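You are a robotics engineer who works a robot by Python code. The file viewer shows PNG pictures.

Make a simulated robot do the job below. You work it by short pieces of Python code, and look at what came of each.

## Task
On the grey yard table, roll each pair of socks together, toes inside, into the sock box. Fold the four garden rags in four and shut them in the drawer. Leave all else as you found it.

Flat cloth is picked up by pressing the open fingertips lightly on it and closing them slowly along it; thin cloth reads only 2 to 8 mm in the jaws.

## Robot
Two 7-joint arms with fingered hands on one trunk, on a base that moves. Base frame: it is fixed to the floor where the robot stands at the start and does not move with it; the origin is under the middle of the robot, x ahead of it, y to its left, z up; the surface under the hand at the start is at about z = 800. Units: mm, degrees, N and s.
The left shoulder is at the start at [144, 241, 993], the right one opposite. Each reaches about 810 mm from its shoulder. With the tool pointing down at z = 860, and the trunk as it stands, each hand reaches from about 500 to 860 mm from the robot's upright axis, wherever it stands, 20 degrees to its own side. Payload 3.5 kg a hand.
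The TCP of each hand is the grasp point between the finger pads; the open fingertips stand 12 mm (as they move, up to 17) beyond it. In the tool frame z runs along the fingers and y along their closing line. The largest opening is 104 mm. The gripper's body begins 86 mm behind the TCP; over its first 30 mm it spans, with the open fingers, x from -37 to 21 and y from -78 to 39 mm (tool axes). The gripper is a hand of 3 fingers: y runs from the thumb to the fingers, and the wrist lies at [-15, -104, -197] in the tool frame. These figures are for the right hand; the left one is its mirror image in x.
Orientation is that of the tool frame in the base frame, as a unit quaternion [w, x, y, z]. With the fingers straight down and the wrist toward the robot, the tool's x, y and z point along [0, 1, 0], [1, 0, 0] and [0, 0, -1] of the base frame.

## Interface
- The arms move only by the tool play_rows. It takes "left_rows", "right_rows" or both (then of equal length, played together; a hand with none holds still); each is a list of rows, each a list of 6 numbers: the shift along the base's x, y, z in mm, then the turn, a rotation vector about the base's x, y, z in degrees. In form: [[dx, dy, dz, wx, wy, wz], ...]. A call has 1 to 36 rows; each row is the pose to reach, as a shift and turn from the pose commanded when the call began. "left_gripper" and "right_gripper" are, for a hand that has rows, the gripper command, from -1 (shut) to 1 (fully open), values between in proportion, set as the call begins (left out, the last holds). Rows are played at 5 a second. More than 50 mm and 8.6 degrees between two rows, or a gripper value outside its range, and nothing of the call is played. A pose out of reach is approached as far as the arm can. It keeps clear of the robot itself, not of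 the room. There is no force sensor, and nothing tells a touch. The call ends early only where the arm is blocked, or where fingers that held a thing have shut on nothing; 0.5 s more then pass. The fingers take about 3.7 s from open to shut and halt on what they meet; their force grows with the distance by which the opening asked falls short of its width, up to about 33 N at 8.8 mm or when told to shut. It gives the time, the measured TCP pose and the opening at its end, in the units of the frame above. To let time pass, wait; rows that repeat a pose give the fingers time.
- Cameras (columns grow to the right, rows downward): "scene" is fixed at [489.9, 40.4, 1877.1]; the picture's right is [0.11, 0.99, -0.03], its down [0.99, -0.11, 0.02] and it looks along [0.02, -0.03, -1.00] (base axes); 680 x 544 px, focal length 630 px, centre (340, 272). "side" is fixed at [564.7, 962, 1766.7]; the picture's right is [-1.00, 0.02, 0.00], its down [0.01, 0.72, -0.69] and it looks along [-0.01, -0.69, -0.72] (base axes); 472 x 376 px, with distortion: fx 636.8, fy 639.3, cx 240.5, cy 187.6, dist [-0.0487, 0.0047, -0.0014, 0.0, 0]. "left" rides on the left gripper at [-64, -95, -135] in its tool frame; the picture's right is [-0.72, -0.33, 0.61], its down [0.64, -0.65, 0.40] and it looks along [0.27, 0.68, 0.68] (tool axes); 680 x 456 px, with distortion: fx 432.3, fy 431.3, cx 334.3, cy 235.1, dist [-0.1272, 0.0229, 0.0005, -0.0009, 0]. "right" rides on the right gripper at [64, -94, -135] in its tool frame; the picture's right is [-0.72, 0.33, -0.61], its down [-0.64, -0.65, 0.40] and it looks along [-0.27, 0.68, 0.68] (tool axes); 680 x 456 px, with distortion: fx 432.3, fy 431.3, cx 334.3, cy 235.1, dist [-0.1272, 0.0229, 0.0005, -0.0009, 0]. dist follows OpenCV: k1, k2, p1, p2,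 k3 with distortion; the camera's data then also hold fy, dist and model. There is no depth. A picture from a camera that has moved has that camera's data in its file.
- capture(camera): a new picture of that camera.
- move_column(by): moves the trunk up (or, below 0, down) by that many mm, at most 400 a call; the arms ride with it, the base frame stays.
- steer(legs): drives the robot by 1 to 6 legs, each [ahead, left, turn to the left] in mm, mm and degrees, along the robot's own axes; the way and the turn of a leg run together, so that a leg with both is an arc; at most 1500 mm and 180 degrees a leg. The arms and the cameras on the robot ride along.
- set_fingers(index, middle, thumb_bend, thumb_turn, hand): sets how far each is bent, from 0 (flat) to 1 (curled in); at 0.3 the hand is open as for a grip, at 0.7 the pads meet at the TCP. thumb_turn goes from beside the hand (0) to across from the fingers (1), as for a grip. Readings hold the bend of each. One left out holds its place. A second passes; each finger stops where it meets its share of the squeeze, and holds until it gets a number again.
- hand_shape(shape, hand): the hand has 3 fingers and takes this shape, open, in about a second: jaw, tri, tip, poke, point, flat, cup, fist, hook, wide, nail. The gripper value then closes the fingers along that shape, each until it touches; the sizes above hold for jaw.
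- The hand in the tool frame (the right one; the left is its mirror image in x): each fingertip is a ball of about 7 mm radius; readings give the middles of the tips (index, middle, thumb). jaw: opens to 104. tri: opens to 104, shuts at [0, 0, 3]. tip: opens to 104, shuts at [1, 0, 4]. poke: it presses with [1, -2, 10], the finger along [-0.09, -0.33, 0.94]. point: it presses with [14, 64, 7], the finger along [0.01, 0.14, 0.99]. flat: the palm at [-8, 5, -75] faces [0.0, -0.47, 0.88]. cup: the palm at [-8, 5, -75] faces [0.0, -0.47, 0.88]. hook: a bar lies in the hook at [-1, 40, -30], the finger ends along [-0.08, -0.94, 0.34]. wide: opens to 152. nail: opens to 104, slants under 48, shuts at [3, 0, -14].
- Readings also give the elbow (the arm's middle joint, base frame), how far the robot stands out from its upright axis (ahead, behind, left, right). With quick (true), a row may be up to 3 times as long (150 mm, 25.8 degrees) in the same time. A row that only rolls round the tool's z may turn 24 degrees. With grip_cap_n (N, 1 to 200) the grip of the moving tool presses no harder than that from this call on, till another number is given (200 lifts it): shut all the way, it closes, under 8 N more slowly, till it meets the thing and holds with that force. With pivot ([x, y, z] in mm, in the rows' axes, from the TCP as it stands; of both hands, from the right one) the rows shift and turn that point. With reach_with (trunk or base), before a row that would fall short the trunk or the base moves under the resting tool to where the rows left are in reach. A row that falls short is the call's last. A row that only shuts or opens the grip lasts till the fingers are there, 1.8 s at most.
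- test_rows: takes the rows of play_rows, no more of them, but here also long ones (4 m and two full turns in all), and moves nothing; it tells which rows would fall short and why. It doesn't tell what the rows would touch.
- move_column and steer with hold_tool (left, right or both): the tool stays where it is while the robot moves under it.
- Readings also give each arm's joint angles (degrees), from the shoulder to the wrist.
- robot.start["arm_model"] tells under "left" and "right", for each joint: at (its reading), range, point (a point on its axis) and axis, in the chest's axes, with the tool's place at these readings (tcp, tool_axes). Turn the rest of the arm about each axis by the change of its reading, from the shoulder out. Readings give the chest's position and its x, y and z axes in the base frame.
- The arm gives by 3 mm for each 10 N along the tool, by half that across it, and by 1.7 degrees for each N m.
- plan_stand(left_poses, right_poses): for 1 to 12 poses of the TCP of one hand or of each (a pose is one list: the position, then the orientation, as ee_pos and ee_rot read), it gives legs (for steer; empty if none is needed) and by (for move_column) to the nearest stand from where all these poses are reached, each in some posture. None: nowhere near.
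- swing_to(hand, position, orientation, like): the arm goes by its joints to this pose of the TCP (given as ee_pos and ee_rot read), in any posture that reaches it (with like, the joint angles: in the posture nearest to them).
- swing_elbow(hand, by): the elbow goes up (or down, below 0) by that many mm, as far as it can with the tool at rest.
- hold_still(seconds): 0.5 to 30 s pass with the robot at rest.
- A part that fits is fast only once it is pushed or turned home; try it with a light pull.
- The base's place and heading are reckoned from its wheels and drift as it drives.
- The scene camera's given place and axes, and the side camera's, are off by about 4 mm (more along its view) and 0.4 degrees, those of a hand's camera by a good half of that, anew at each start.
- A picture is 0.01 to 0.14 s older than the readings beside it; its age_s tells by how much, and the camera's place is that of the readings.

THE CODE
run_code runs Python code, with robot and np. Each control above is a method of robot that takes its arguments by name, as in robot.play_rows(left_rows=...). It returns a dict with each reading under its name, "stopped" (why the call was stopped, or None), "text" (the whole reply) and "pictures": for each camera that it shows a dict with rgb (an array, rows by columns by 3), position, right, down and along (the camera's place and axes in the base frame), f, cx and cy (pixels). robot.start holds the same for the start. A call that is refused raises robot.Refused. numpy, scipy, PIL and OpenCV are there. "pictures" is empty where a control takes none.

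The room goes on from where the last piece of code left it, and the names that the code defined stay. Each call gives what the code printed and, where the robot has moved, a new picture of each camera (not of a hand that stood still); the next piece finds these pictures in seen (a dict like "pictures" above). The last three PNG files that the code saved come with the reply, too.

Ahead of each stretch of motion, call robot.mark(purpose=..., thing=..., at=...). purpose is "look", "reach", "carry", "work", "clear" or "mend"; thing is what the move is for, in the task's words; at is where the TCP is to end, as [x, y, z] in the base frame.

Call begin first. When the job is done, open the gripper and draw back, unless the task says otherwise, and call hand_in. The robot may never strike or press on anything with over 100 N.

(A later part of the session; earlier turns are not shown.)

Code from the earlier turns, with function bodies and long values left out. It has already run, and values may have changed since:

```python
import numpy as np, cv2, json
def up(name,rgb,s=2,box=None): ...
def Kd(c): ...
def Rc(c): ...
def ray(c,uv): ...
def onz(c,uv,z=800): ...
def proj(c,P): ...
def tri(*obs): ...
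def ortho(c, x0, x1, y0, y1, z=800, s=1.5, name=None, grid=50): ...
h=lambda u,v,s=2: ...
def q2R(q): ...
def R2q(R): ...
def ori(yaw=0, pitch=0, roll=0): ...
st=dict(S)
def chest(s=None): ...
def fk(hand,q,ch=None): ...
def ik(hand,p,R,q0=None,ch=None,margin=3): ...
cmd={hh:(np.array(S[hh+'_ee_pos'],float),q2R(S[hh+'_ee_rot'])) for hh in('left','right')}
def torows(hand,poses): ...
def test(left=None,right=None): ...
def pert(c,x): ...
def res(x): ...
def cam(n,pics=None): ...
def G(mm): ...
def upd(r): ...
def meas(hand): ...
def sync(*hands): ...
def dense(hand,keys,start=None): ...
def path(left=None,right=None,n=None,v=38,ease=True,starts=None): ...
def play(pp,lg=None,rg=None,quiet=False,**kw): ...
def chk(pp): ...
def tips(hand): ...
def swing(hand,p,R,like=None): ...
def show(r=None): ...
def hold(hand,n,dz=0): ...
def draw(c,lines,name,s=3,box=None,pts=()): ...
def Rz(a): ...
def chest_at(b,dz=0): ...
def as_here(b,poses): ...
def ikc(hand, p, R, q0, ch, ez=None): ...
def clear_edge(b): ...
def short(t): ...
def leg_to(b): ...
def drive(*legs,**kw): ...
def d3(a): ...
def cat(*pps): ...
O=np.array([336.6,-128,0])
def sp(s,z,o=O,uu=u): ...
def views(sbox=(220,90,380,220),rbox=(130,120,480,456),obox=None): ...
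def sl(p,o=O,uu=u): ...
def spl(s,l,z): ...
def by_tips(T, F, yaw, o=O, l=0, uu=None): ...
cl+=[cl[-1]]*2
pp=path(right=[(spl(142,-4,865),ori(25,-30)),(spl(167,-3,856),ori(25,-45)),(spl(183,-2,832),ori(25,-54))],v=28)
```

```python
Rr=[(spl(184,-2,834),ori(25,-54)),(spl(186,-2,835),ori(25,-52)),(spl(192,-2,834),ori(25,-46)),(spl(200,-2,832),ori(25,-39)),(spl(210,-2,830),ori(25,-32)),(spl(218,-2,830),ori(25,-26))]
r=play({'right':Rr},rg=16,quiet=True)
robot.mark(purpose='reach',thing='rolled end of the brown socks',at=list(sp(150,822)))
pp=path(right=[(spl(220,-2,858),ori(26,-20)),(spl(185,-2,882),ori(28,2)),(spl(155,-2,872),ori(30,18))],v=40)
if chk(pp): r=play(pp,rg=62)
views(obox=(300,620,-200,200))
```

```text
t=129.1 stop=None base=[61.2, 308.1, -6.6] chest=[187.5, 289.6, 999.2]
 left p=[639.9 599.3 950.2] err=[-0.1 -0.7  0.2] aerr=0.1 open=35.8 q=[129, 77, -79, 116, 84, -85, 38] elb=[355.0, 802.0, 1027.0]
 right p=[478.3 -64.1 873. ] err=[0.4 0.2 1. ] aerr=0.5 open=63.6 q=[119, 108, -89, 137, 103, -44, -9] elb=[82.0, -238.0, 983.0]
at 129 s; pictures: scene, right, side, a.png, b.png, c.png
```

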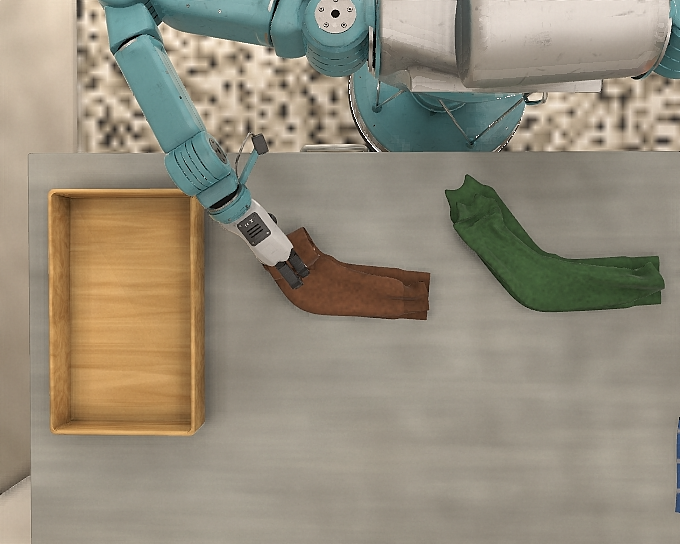

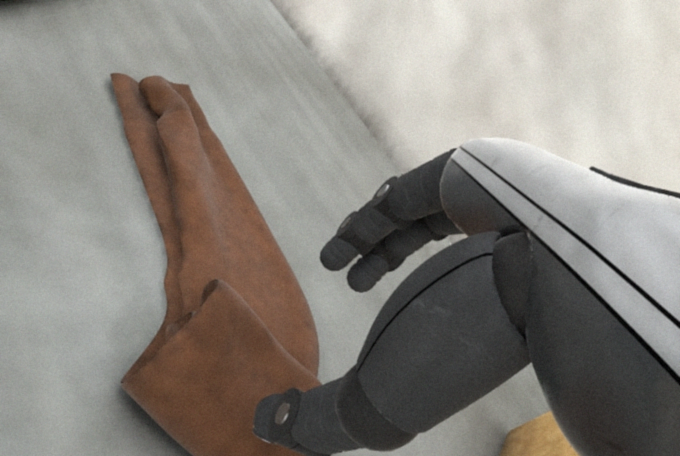

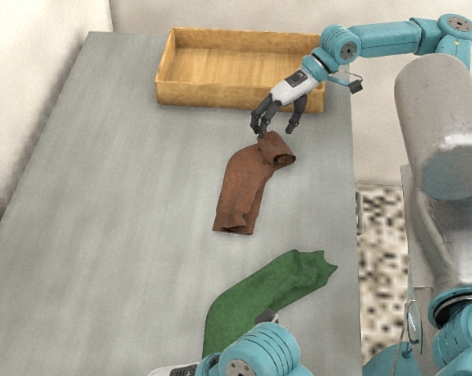

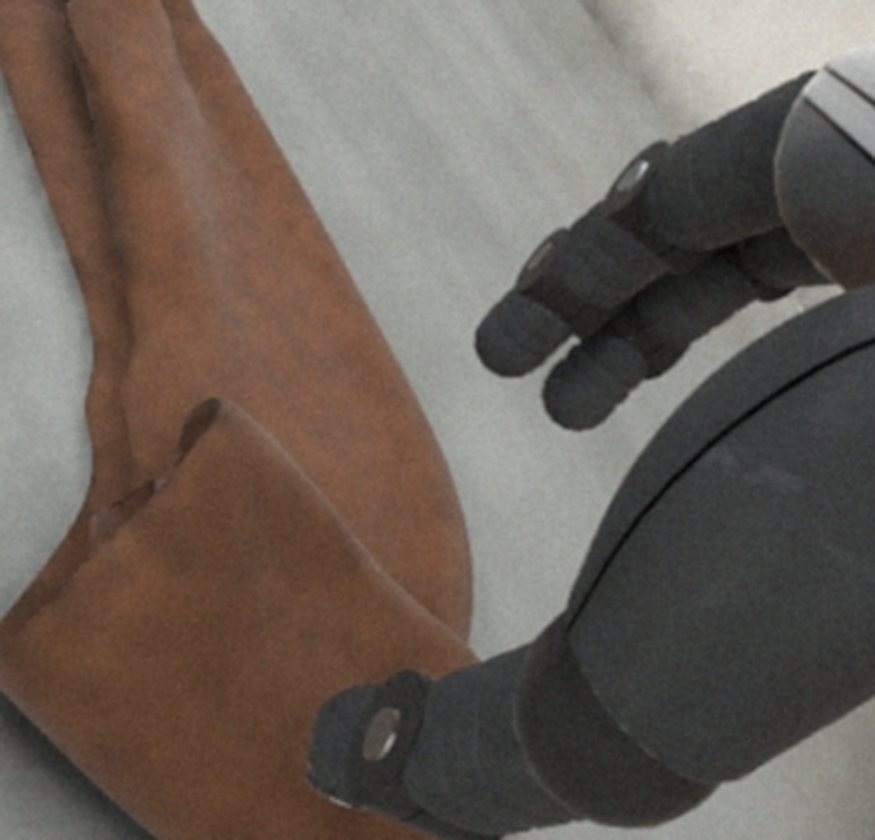

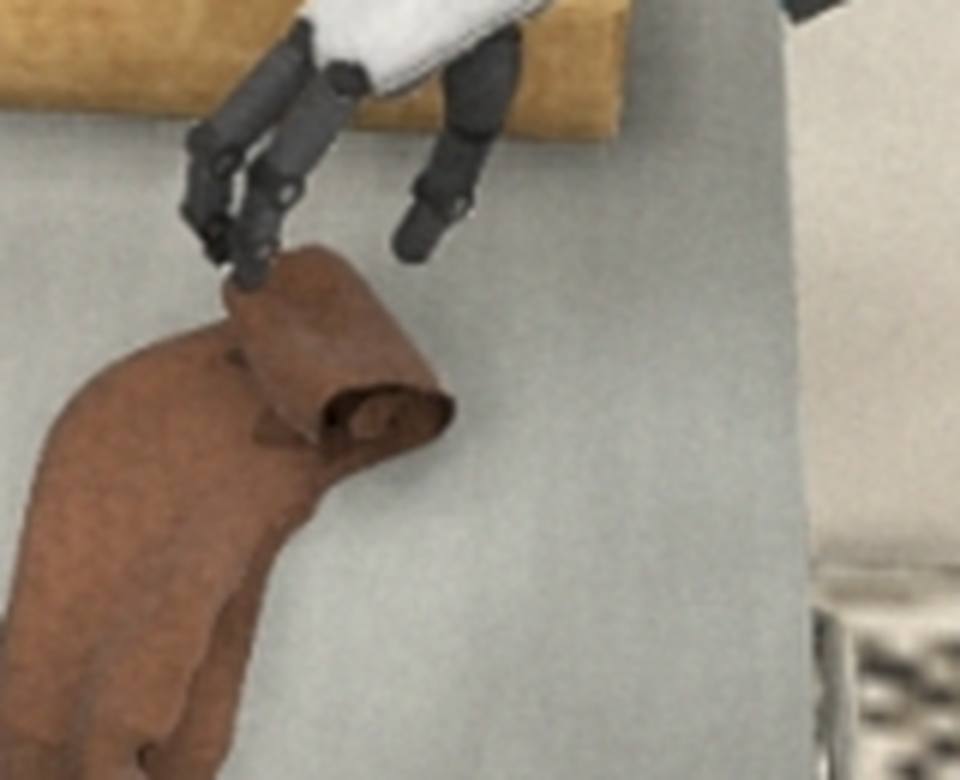

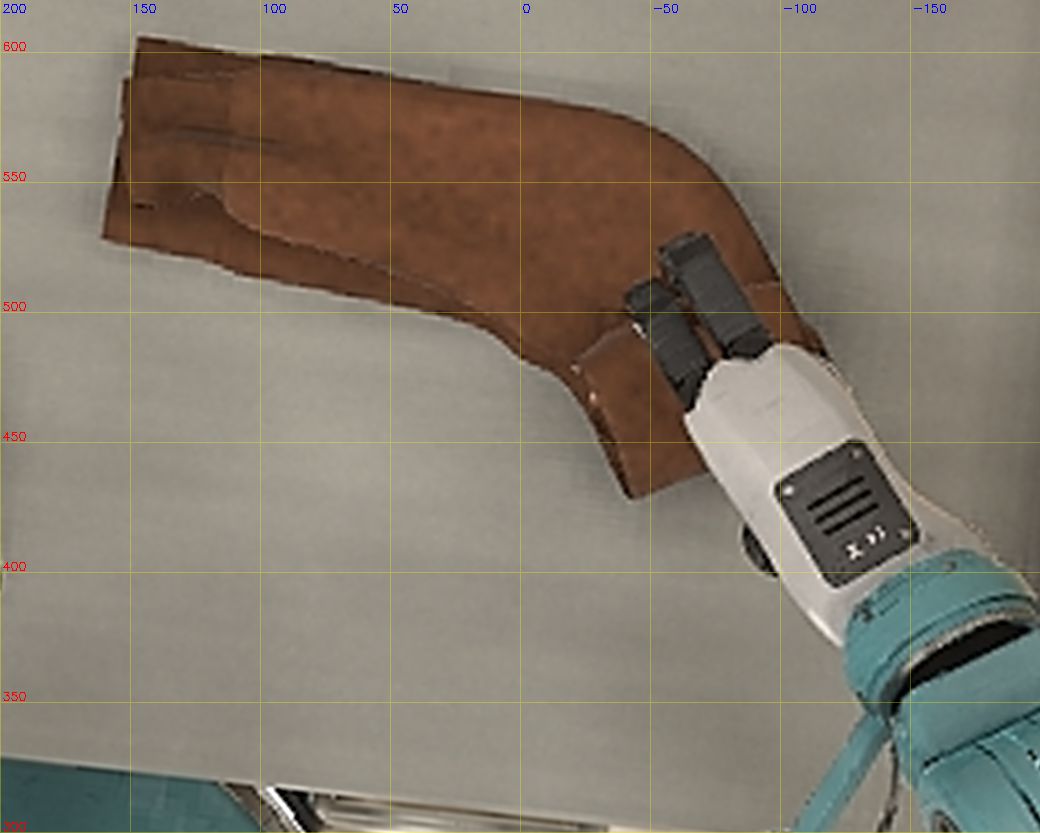

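```python
pp=path(right=[by_tips((106,835),(180,861),25,l=-3),by_tips((108,808.5),(182,834),25,l=-3)],n=6)
N=8
cl=[by_tips((108+25*k/N,808.3),(182-29*k/N,834-12.5*k/N),25,l=-3) for k in range(1,N+1)]
cl+=[cl[-1]]*4
if chk(cat(pp,{'right':cl})):
    r=play(pp,quiet=True);print([sl(t) for t in tips('right')])
    r=play({'right':cl},rg=0,grip_cap_n=20);print([sl(t) for t in tips('right')])
views()
```

```text
[array([180.3,   3.9, 833.6]), array([181.1, -13.7, 834. ]), array([108. ,  -2.1, 809.5])]
t=133.4 stop=None base=[61.2, 308.1, -6.6] chest=[187.2, 289.8, 999.4]
 left p=[639.7 599.5 950.2] err=[-0.3 -0.5  0.2] aerr=0.1 open=35.8 q=[128, 77, -79, 116, 84, -85, 38] elb=[355.0, 802.0, 1028.0]
 right p=[466.2 -70.3 820.2] err=[0.5 0.8 2.4] aerr=0.2 open=1.1 q=[122, 121, -114, 140, 109, -19, -36] elb=[19.0, -206.0, 954.0]
[array([149.2,   3. , 819.4]), array([149.1, -13.8, 819.1]), array([130.8,  -1.8, 809.5])]
at 134 s; pictures: scene, right, side, a.png, b.png
```

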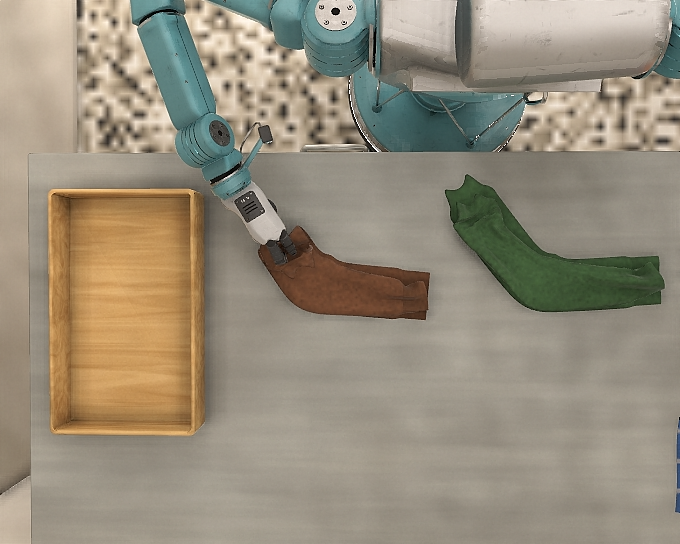

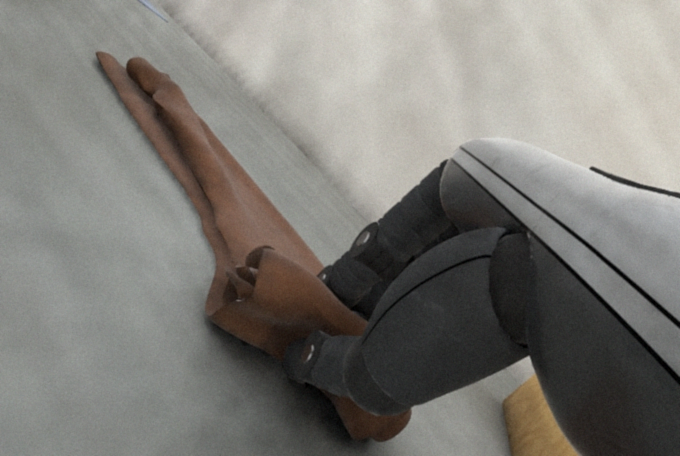

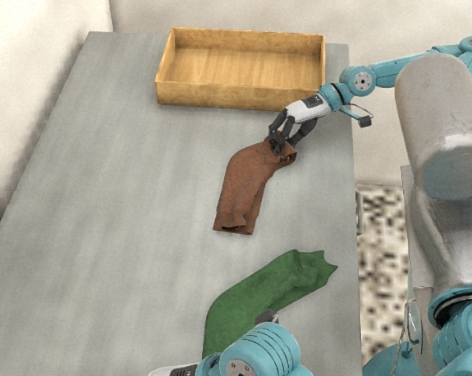

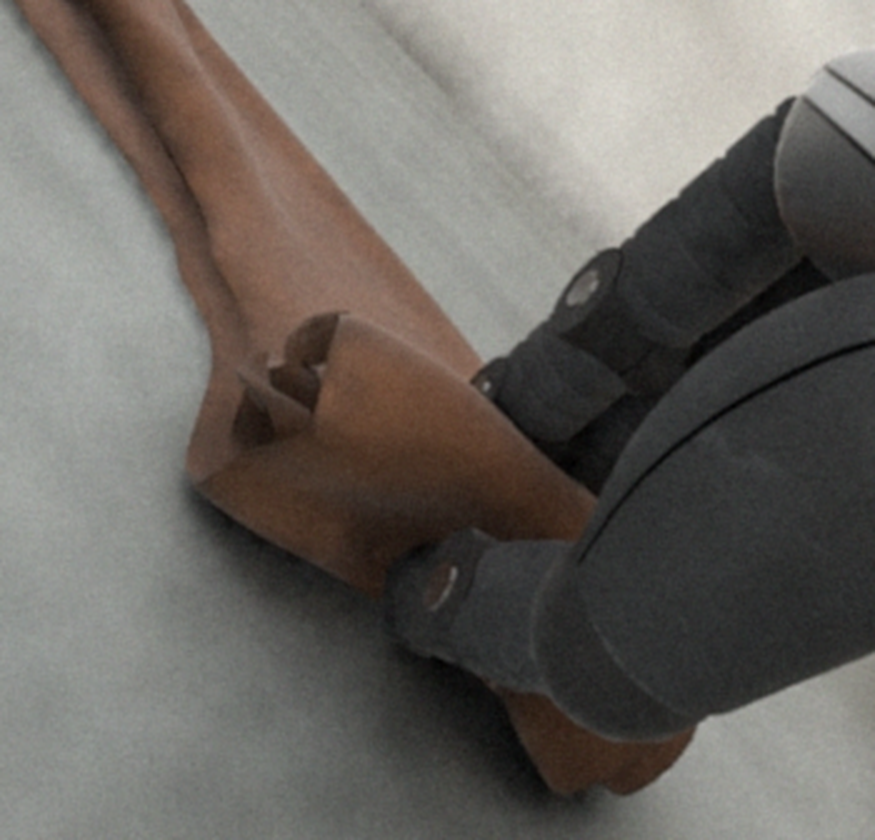

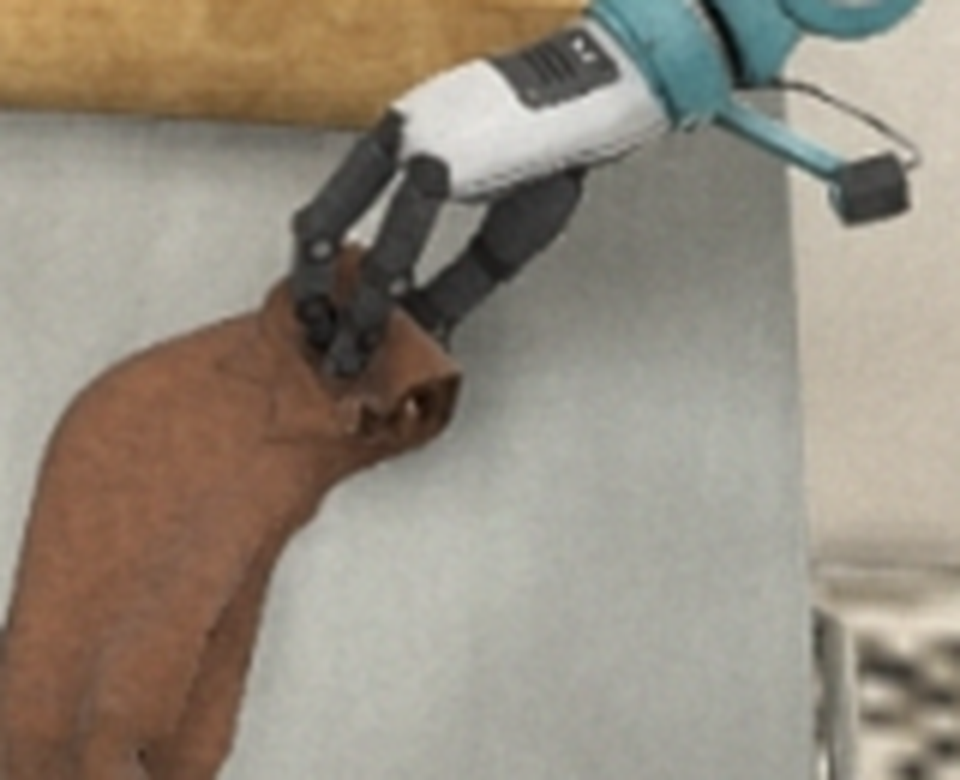

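```python
robot.mark(purpose='work',thing='roll the brown socks',at=[526,-24,834])
pp=path(right=[(spl(145,-3,842),ori(25,15)),(spl(160,-3,864),ori(28,-14)),([503,-49,868],ori(36,-42)),([517,-35,852],ori(43,-56)),([526,-24,834],ori(48,-56))],v=30)
print(len(pp['right']))
if chk(pp): r=play(pp)
views(obox=(300,620,-200,200))
```

```text
19
t=138.6 stop=None base=[61.2, 308.1, -6.6] chest=[187.0, 289.5, 999.9]
 left p=[639.7 599.1 950.6] err=[-0.3 -0.9  0.6] aerr=0.1 open=35.8 q=[128, 77, -79, 116, 84, -85, 38] elb=[354.0, 802.0, 1028.0]
 right p=[526.5 -23.8 834.4] err=[0.5 0.2 0.4] aerr=0.3 open=0.0 q=[127, 38, -106, 96, 102, -103, 1] elb=[403.0, -144.0, 1057.0]
at 140 s; pictures: scene, right, side, a.png, b.png, c.png
```

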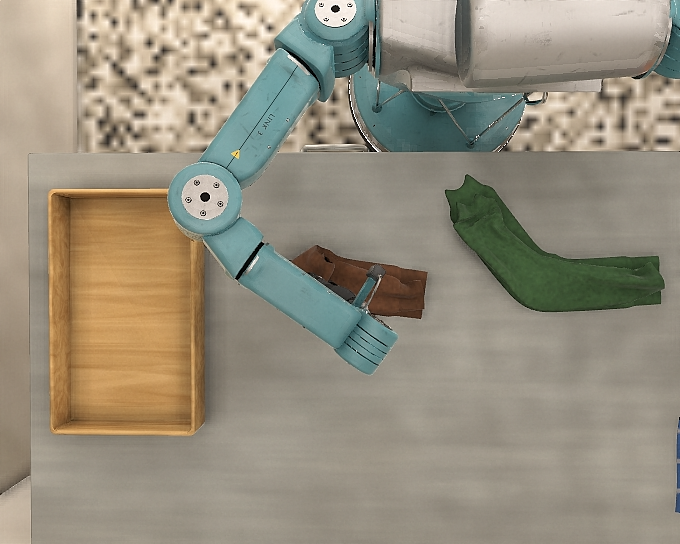

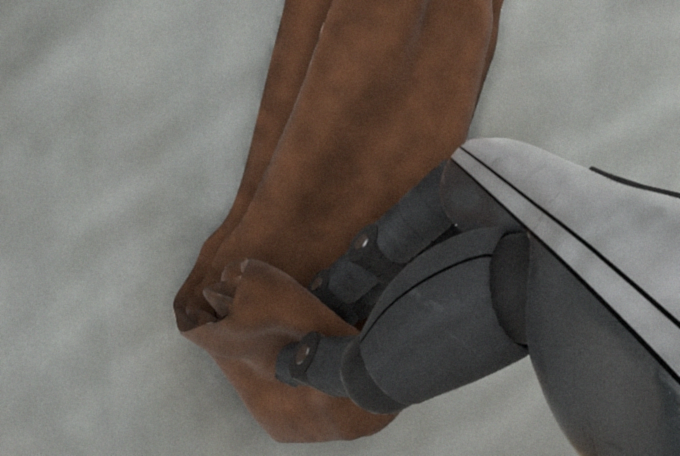

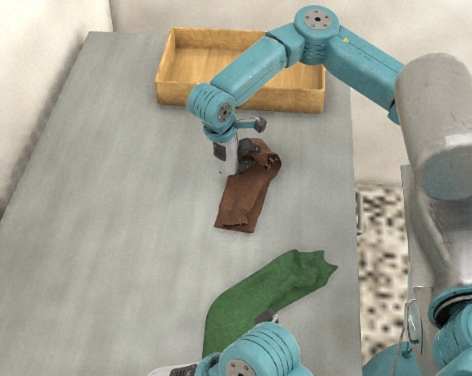

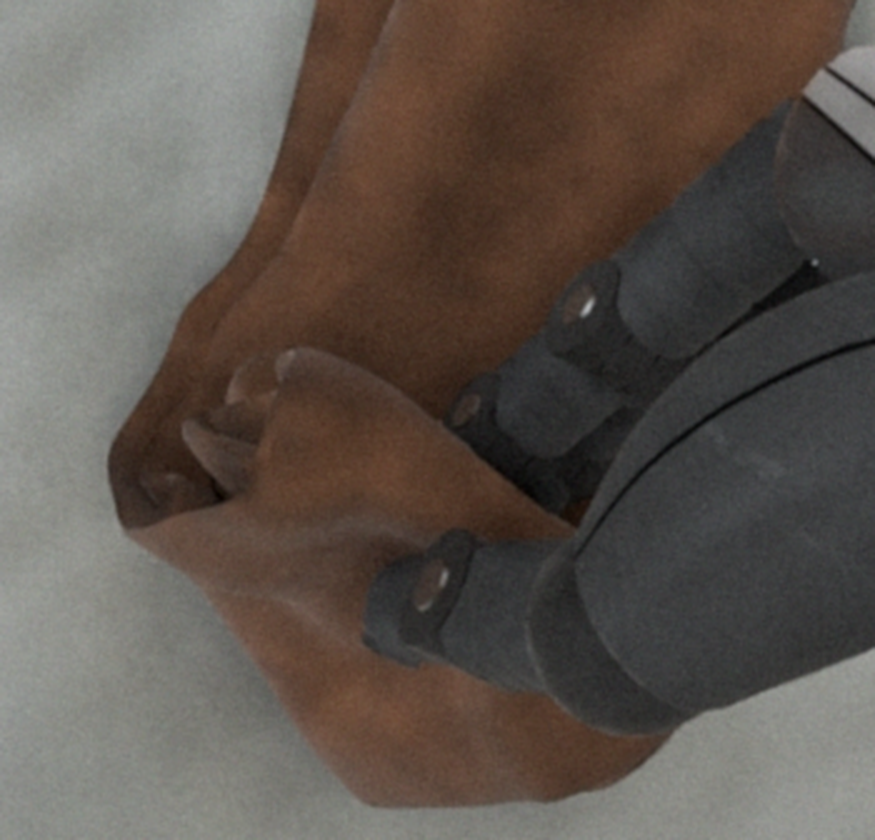

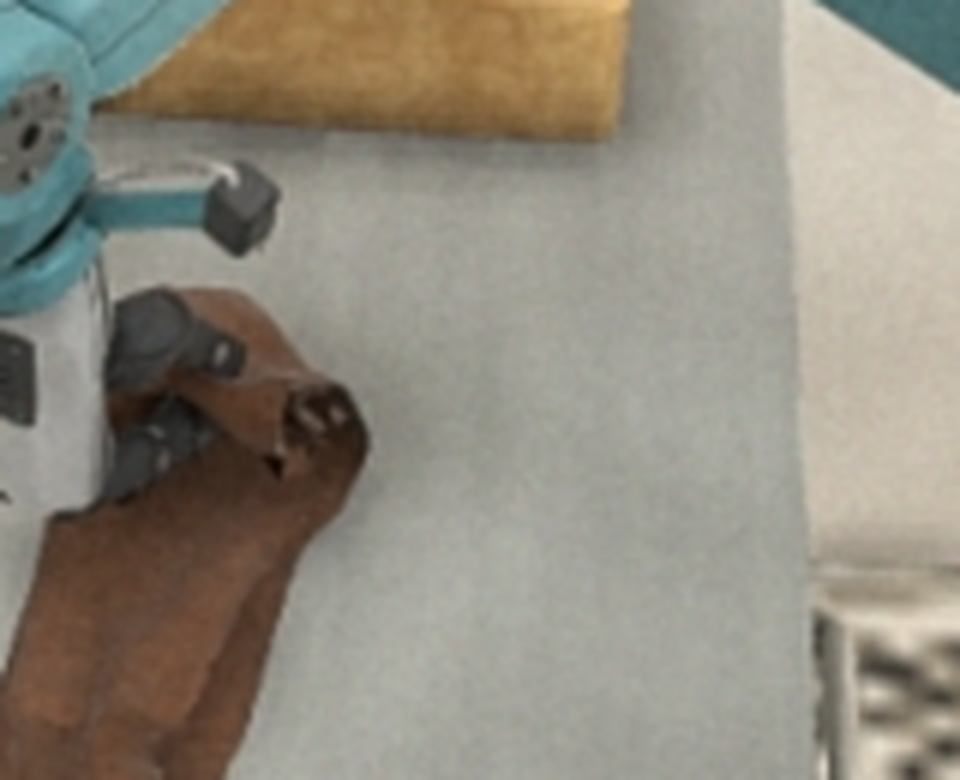

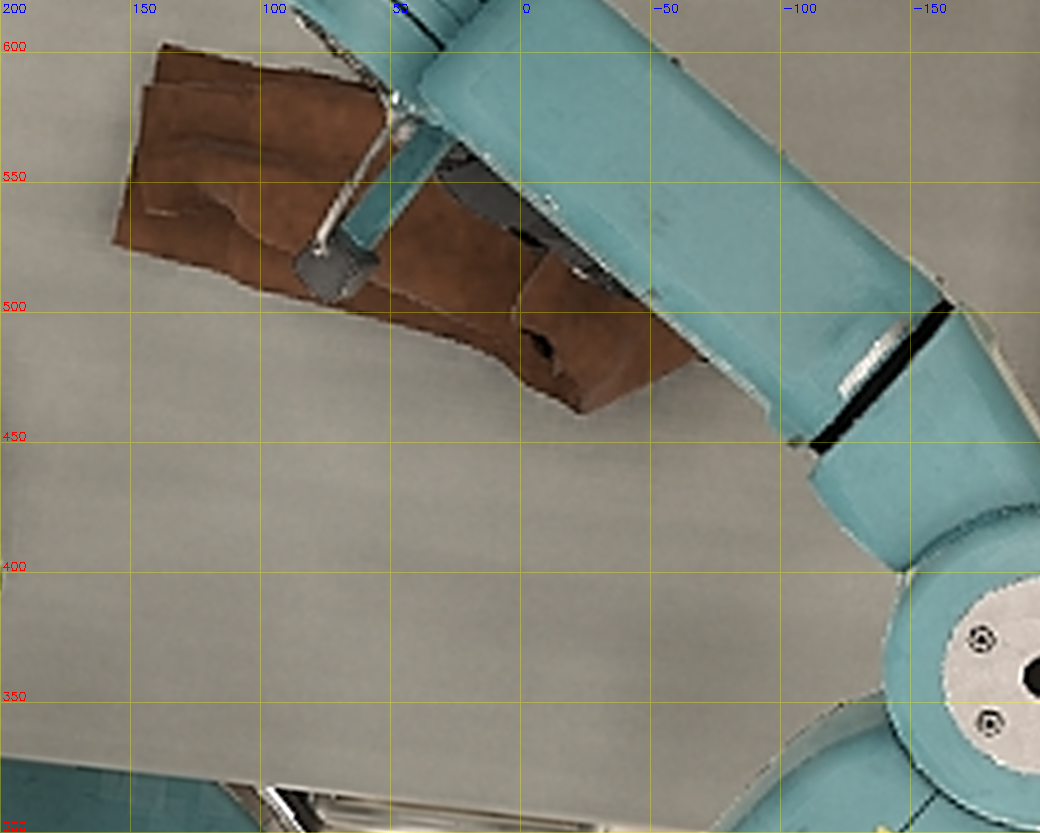

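```python
def release(yaw2=None,op=18,dz=0,n_ext=0):
    p,R=cmd['right'];yv=R[:,1];yaw=np.degrees(np.arctan2(yv[1],yv[0]));pt=np.degrees(np.arcsin(yv[2]));uu=d3(yaw)
    seq=[(1,2,0),(3,3,2),(9,2,8),(17,0,15),(27,-2,22),(35,-2,28)]
    Rr=[(p+uu*a+[0,0,b+dz*i/5],ori(yaw,pt+c_)) for i,(a,b,c_) in enumerate(seq)]
    return play({'right':Rr},rg=op,quiet=True)
release(op=22,dz=3)
robot.mark(purpose='reach',thing='rolled end of the brown socks',at=[512,-40,822])
pp=path(right=[([551,4,865],ori(48,-22)),([532,-18,890],ori(46,0)),([512,-42,880],ori(44,16))],v=40)
if chk(pp): r=play(pp,rg=70)
views(obox=(300,620,-200,200))
```

```text
t=144.2 stop=None base=[61.2, 308.1, -6.6] chest=[187.5, 289.6, 999.2]
 left p=[639.9 599.4 950.2] err=[-0.1 -0.6  0.2] aerr=0.1 open=35.8 q=[128, 77, -79, 116, 84, -85, 38] elb=[354.0, 802.0, 1027.0]
 right p=[512.2 -41.5 879.9] err=[ 0.2  0.5 -0.1] aerr=0.4 open=72.8 q=[120, 94, -89, 126, 114, -49, -24] elb=[151.0, -253.0, 994.0]
at 144 s; pictures: scene, right, side, a.png, b.png, c.png
```

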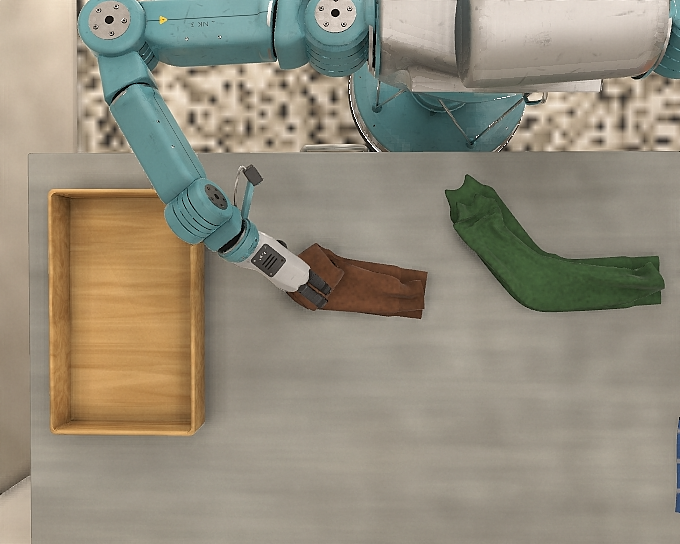

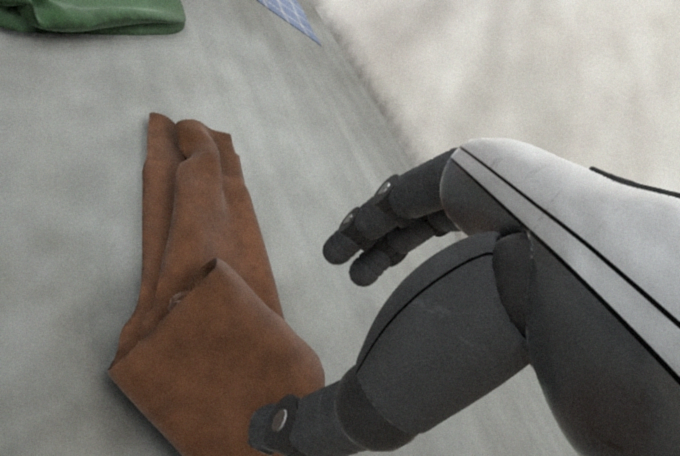

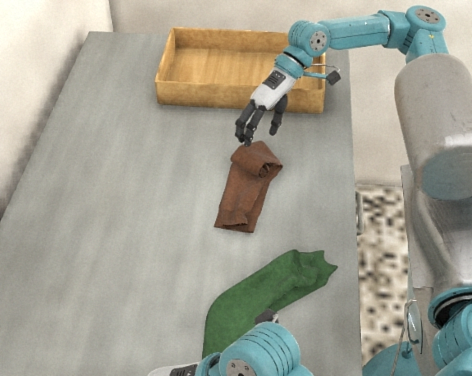

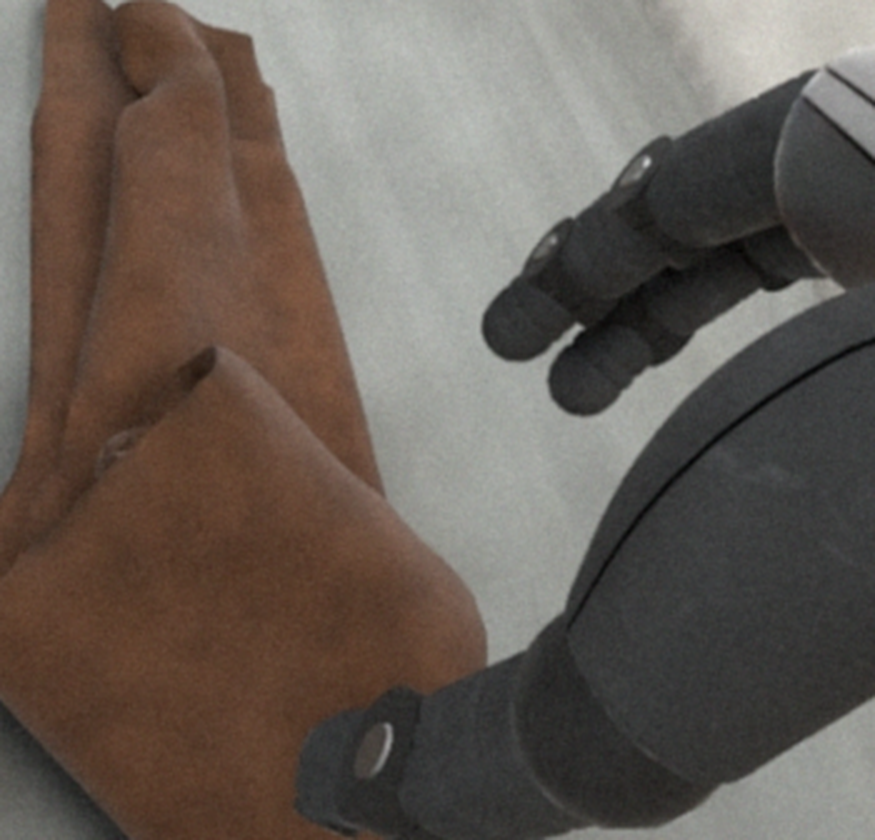

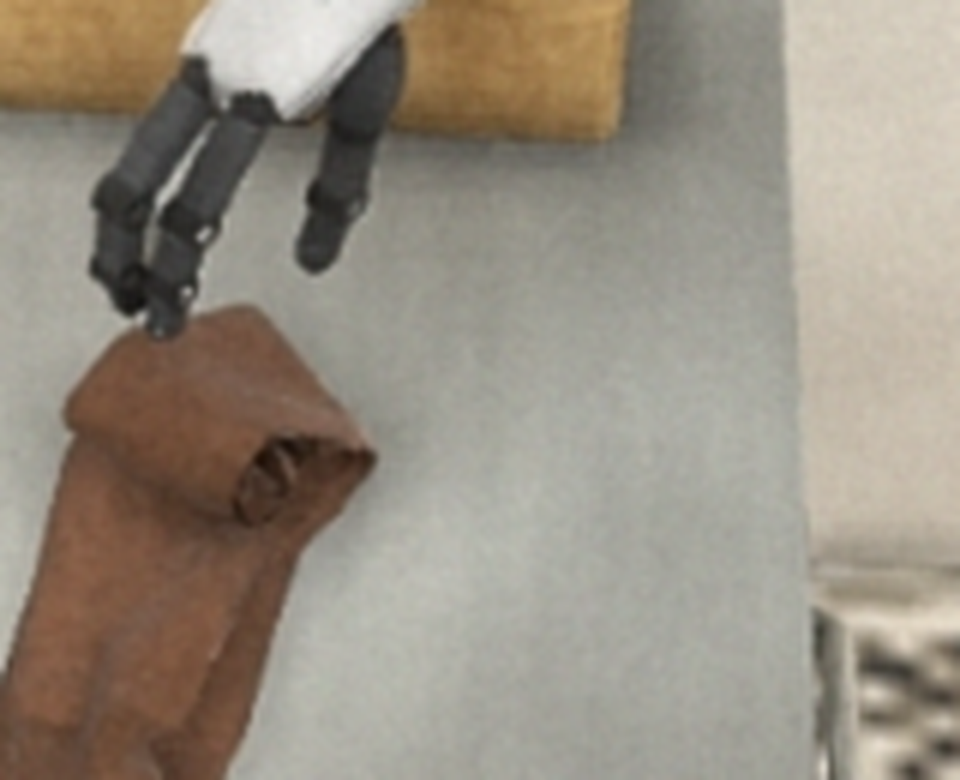

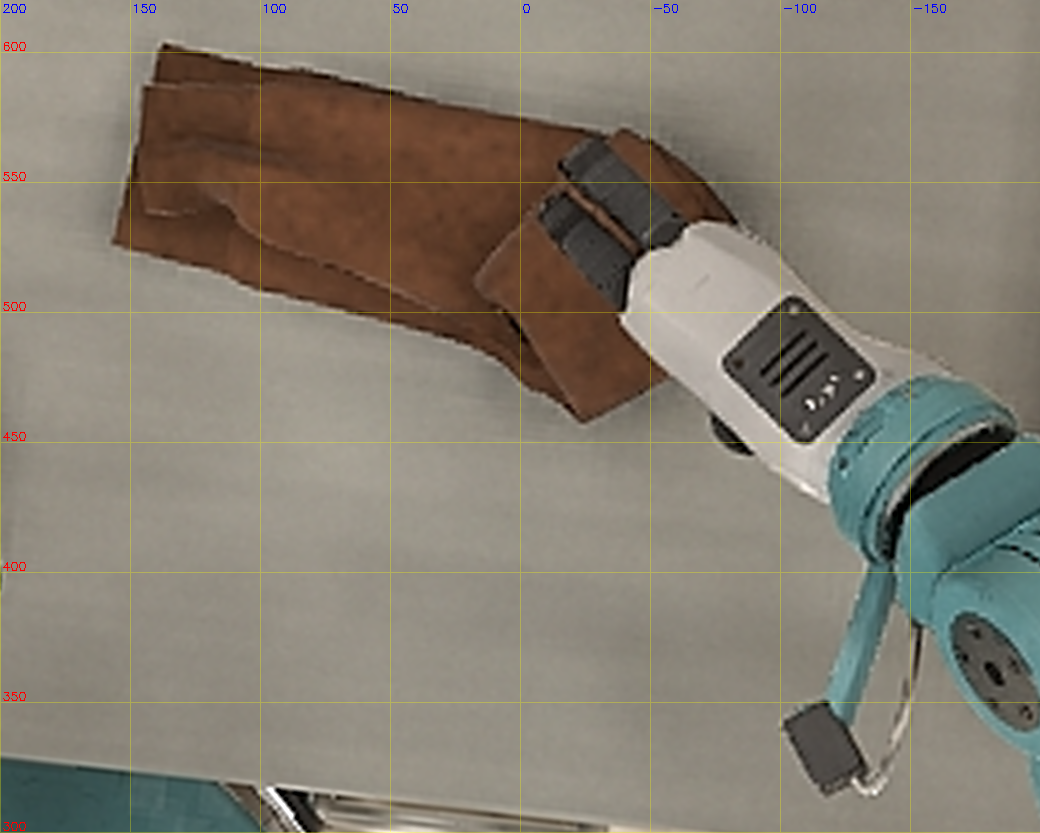

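```python
def grip_roll(C,yaw,T0,F0,T1,F1,op0,cap=20,extra=4,approach=True,n=6):
    C=np.array([C[0],C[1],0.])
    pp=path(right=[by_tips((T0[0]-2,T0[1]+28),(F0[0]-2,F0[1]+28),yaw,o=C),by_tips(T0,F0,yaw,o=C)],n=n)
    d0=np.hypot(F0[0]-T0[0],F0[1]-T0[1]);d1=np.hypot(F1[0]-T1[0],F1[1]-T1[1]);N=int(np.ceil((d0-d1)/5.6))
    T0,F0,T1,F1=map(np.array,(T0,F0,T1,F1))
    cl=[by_tips(T0+(T1-T0)*k/N,F0+(F1-F0)*k/N,yaw,o=C) for k in range(1,N+1)];cl+=[cl[-1]]*extra
    if chk(cat(pp,{'right':cl})):
        r=play(pp,rg=op0,quiet=True);print([sl(t,C,d3(yaw)) for t in tips('right')],st['right_opening'])
        if r['stopped']: return
        r=play({'right':cl},rg=0,grip_cap_n=cap);print([sl(t,C,d3(yaw)) for t in tips('right')])
grip_roll((510,-37),40,(-50,808.5),(44,836),(-6,808.4),(17,822),83)
views()
```

```text
[array([ 43. ,   6.6, 835.5]), array([ 42.8, -10.8, 835.2]), array([-5.050e+01,  6.000e-01,  8.102e+02])] 85.4
t=149.6 stop=None base=[61.2, 308.1, -6.6] chest=[186.8, 289.9, 999.4]
 left p=[639.2 599.6 950.5] err=[-0.8 -0.4  0.5] aerr=0.1 open=35.8 q=[128, 77, -79, 116, 84, -85, 38] elb=[355.0, 802.0, 1027.0]
 right p=[512.4 -34.9 822. ] err=[-0.4 -0.3  3.8] aerr=0.4 open=5.6 q=[114, 102, -105, 130, 129, -22, -51] elb=[112.0, -247.0, 982.0]
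[array([ 11.1,   6.4, 820.8]), array([ 11.2, -10.7, 821.6]), array([-1.210e+01,  5.000e-01,  8.101e+02])]
at 150 s; pictures: scene, right, side, a.png, b.png
```

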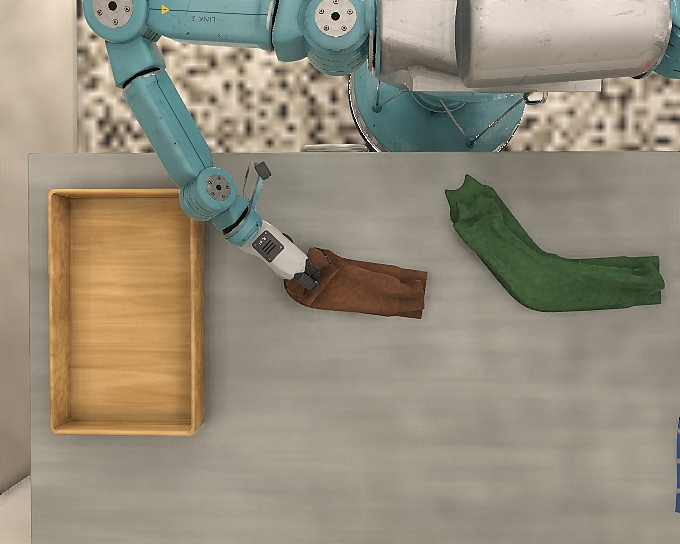

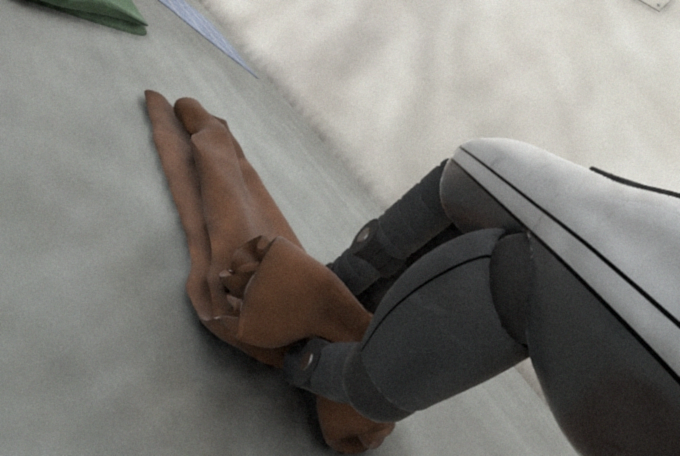

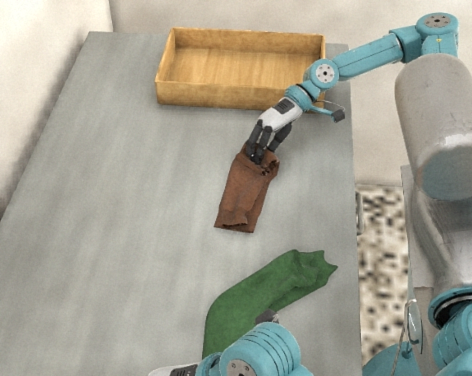

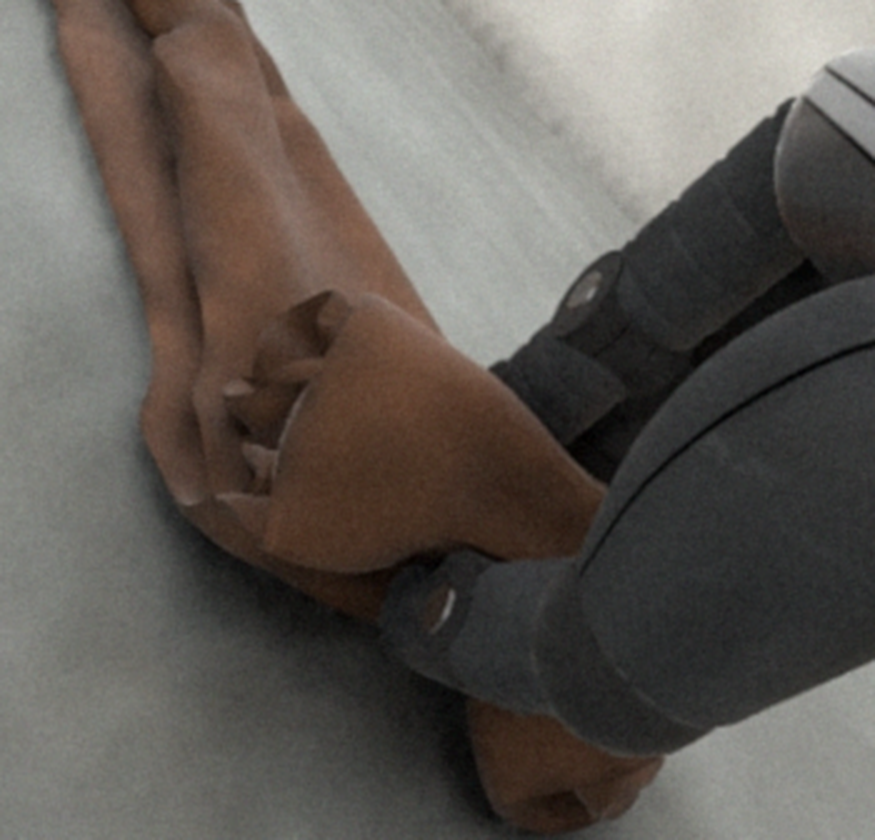

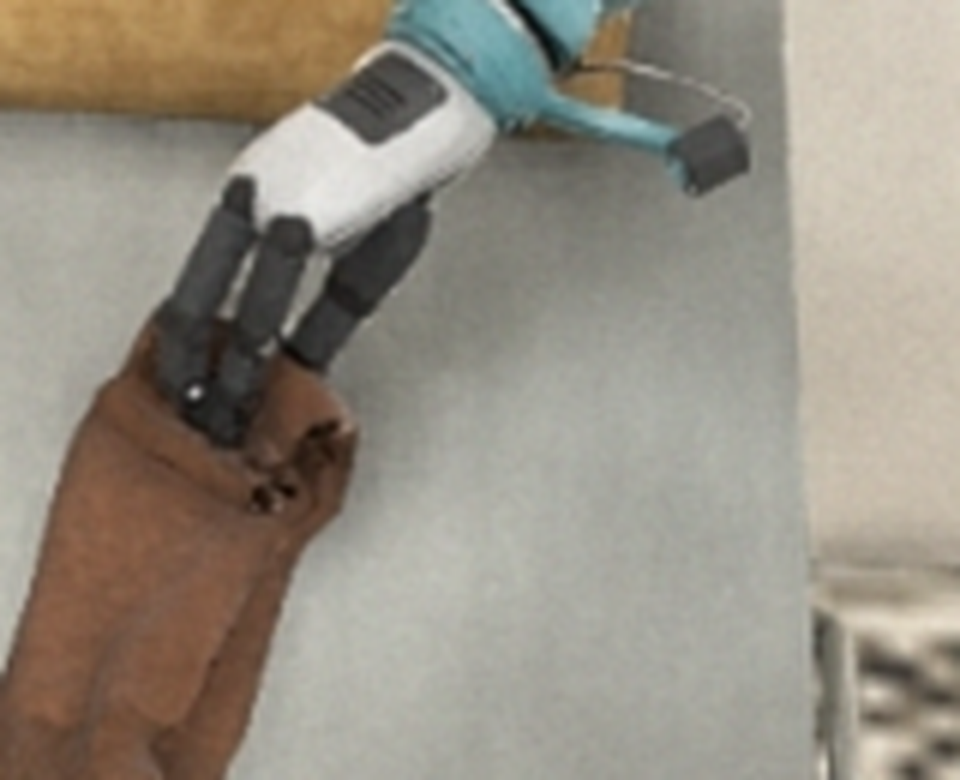

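```python
robot.mark(purpose='work',thing='roll the brown socks',at=[534,5,838])
pp=path(right=[([513,-34,842],ori(41,14)),([518,-27,860],ori(48,-16)),([526,-14,862],ori(57,-44)),([531,-3,850],ori(63,-60)),([534,6,838],ori(67,-60))],v=30)
print(len(pp['right']))
if chk(pp): r=play(pp)
views(sbox=(180,110,340,250),obox=(380,660,-150,200))
```

```text
19
t=154.4 stop=None base=[61.2, 308.1, -6.6] chest=[187.1, 289.5, 999.9]
 left p=[639.8 599.1 950.4] err=[-0.2 -0.9  0.4] aerr=0.1 open=35.8 q=[128, 77, -79, 116, 84, -85, 38] elb=[354.0, 802.0, 1028.0]
 right p=[534.3   6.2 837.9] err=[ 0.3  0.2 -0.1] aerr=0.2 open=0.0 q=[129, 30, -109, 99, 101, -102, -9] elb=[425.0, -109.0, 1073.0]
at 157 s; pictures: scene, right, side, a.png, b.png, c.png
```

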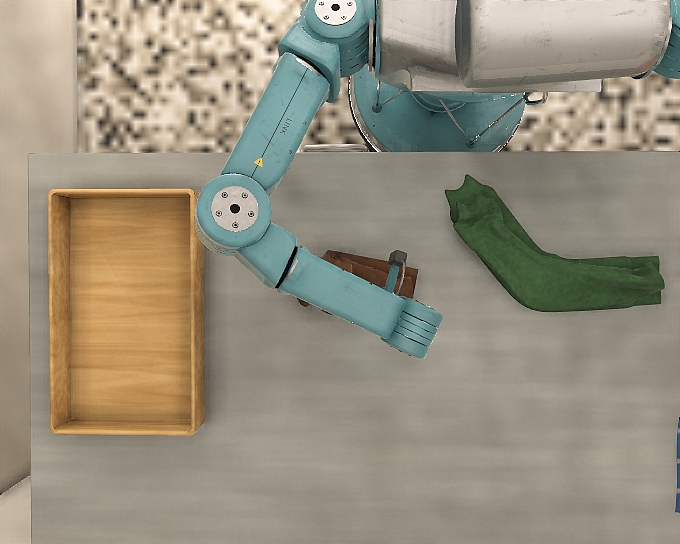

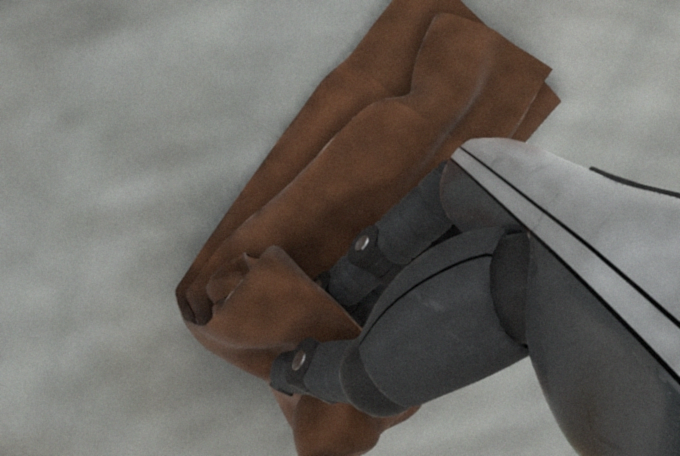

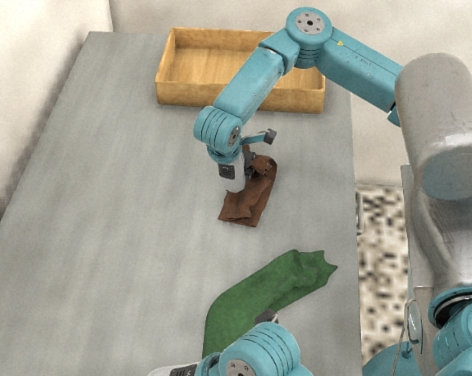

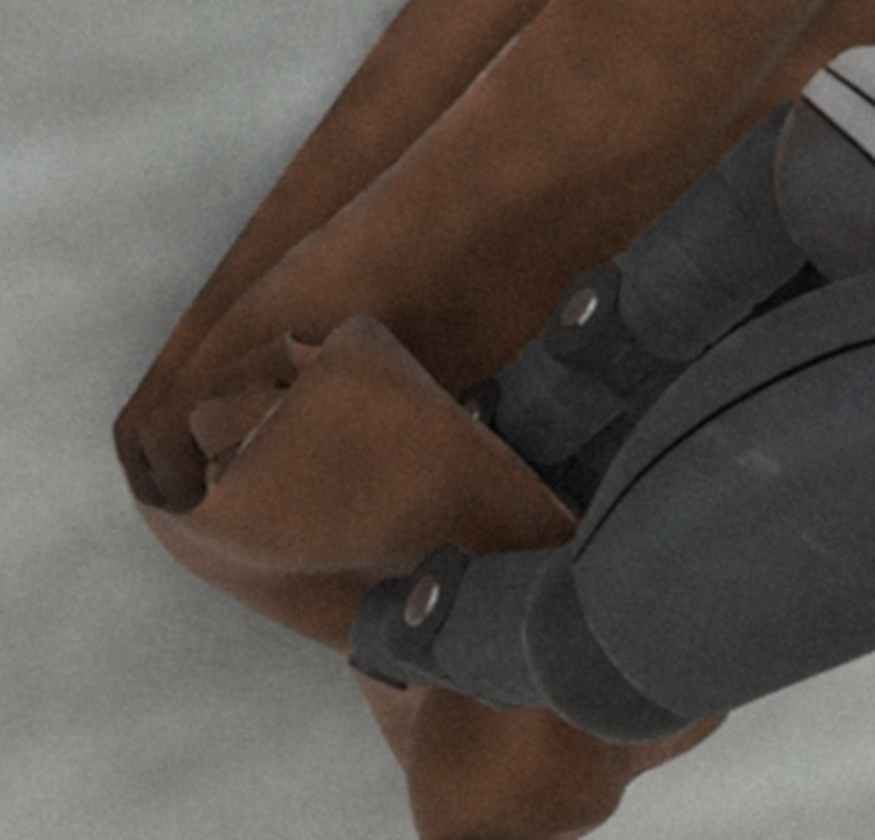

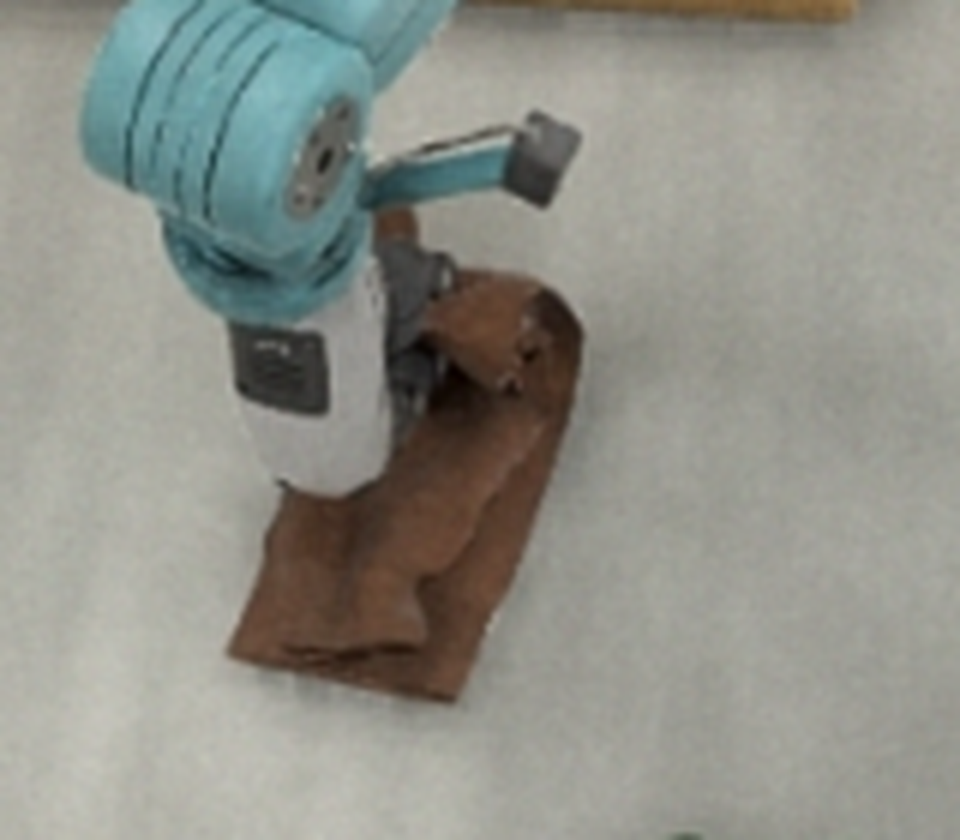

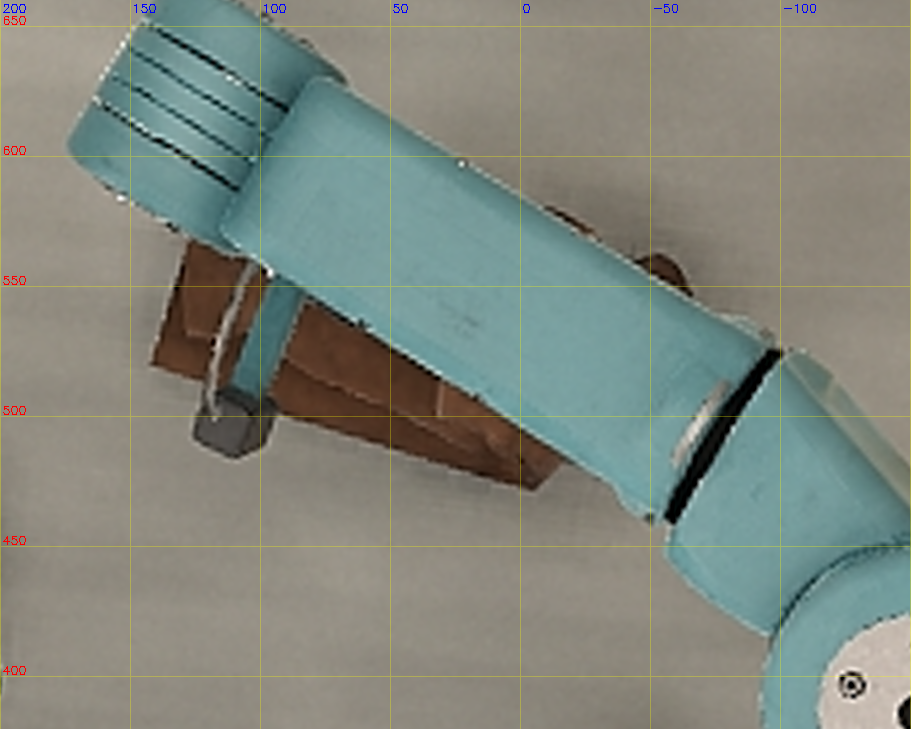

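```python
play(path(right=[([528,10,836],ori(69,-59))],n=2,ease=False),quiet=True)
release(op=26,dz=6)
robot.mark(purpose='reach',thing='rolled end of the brown socks',at=[522,-2,822])
pp=path(right=[([541,44,872],ori(69,-24)),([532,22,896],ori(66,-2)),([520,-6,888],ori(63,15))],v=40)
if chk(pp): r=play(pp,rg=76)
views(sbox=(180,110,340,250),obox=(400,660,-150,200))
```

```text
t=166.5 stop=None base=[61.2, 308.1, -6.6] chest=[187.0, 289.6, 1000.3]
 left p=[639.8 599.3 950.3] err=[-0.2 -0.7  0.3] aerr=0.1 open=35.8 q=[128, 77, -79, 116, 84, -85, 38] elb=[354.0, 802.0, 1028.0]
 right p=[520.2  -5.9 887.9] err=[ 0.2  0.1 -0.1] aerr=0.4 open=76.2 q=[115, 83, -84, 117, 128, -57, -42] elb=[208.0, -253.0, 1002.0]
at 167 s; pictures: scene, right, side, a.png, b.png, c.png
```

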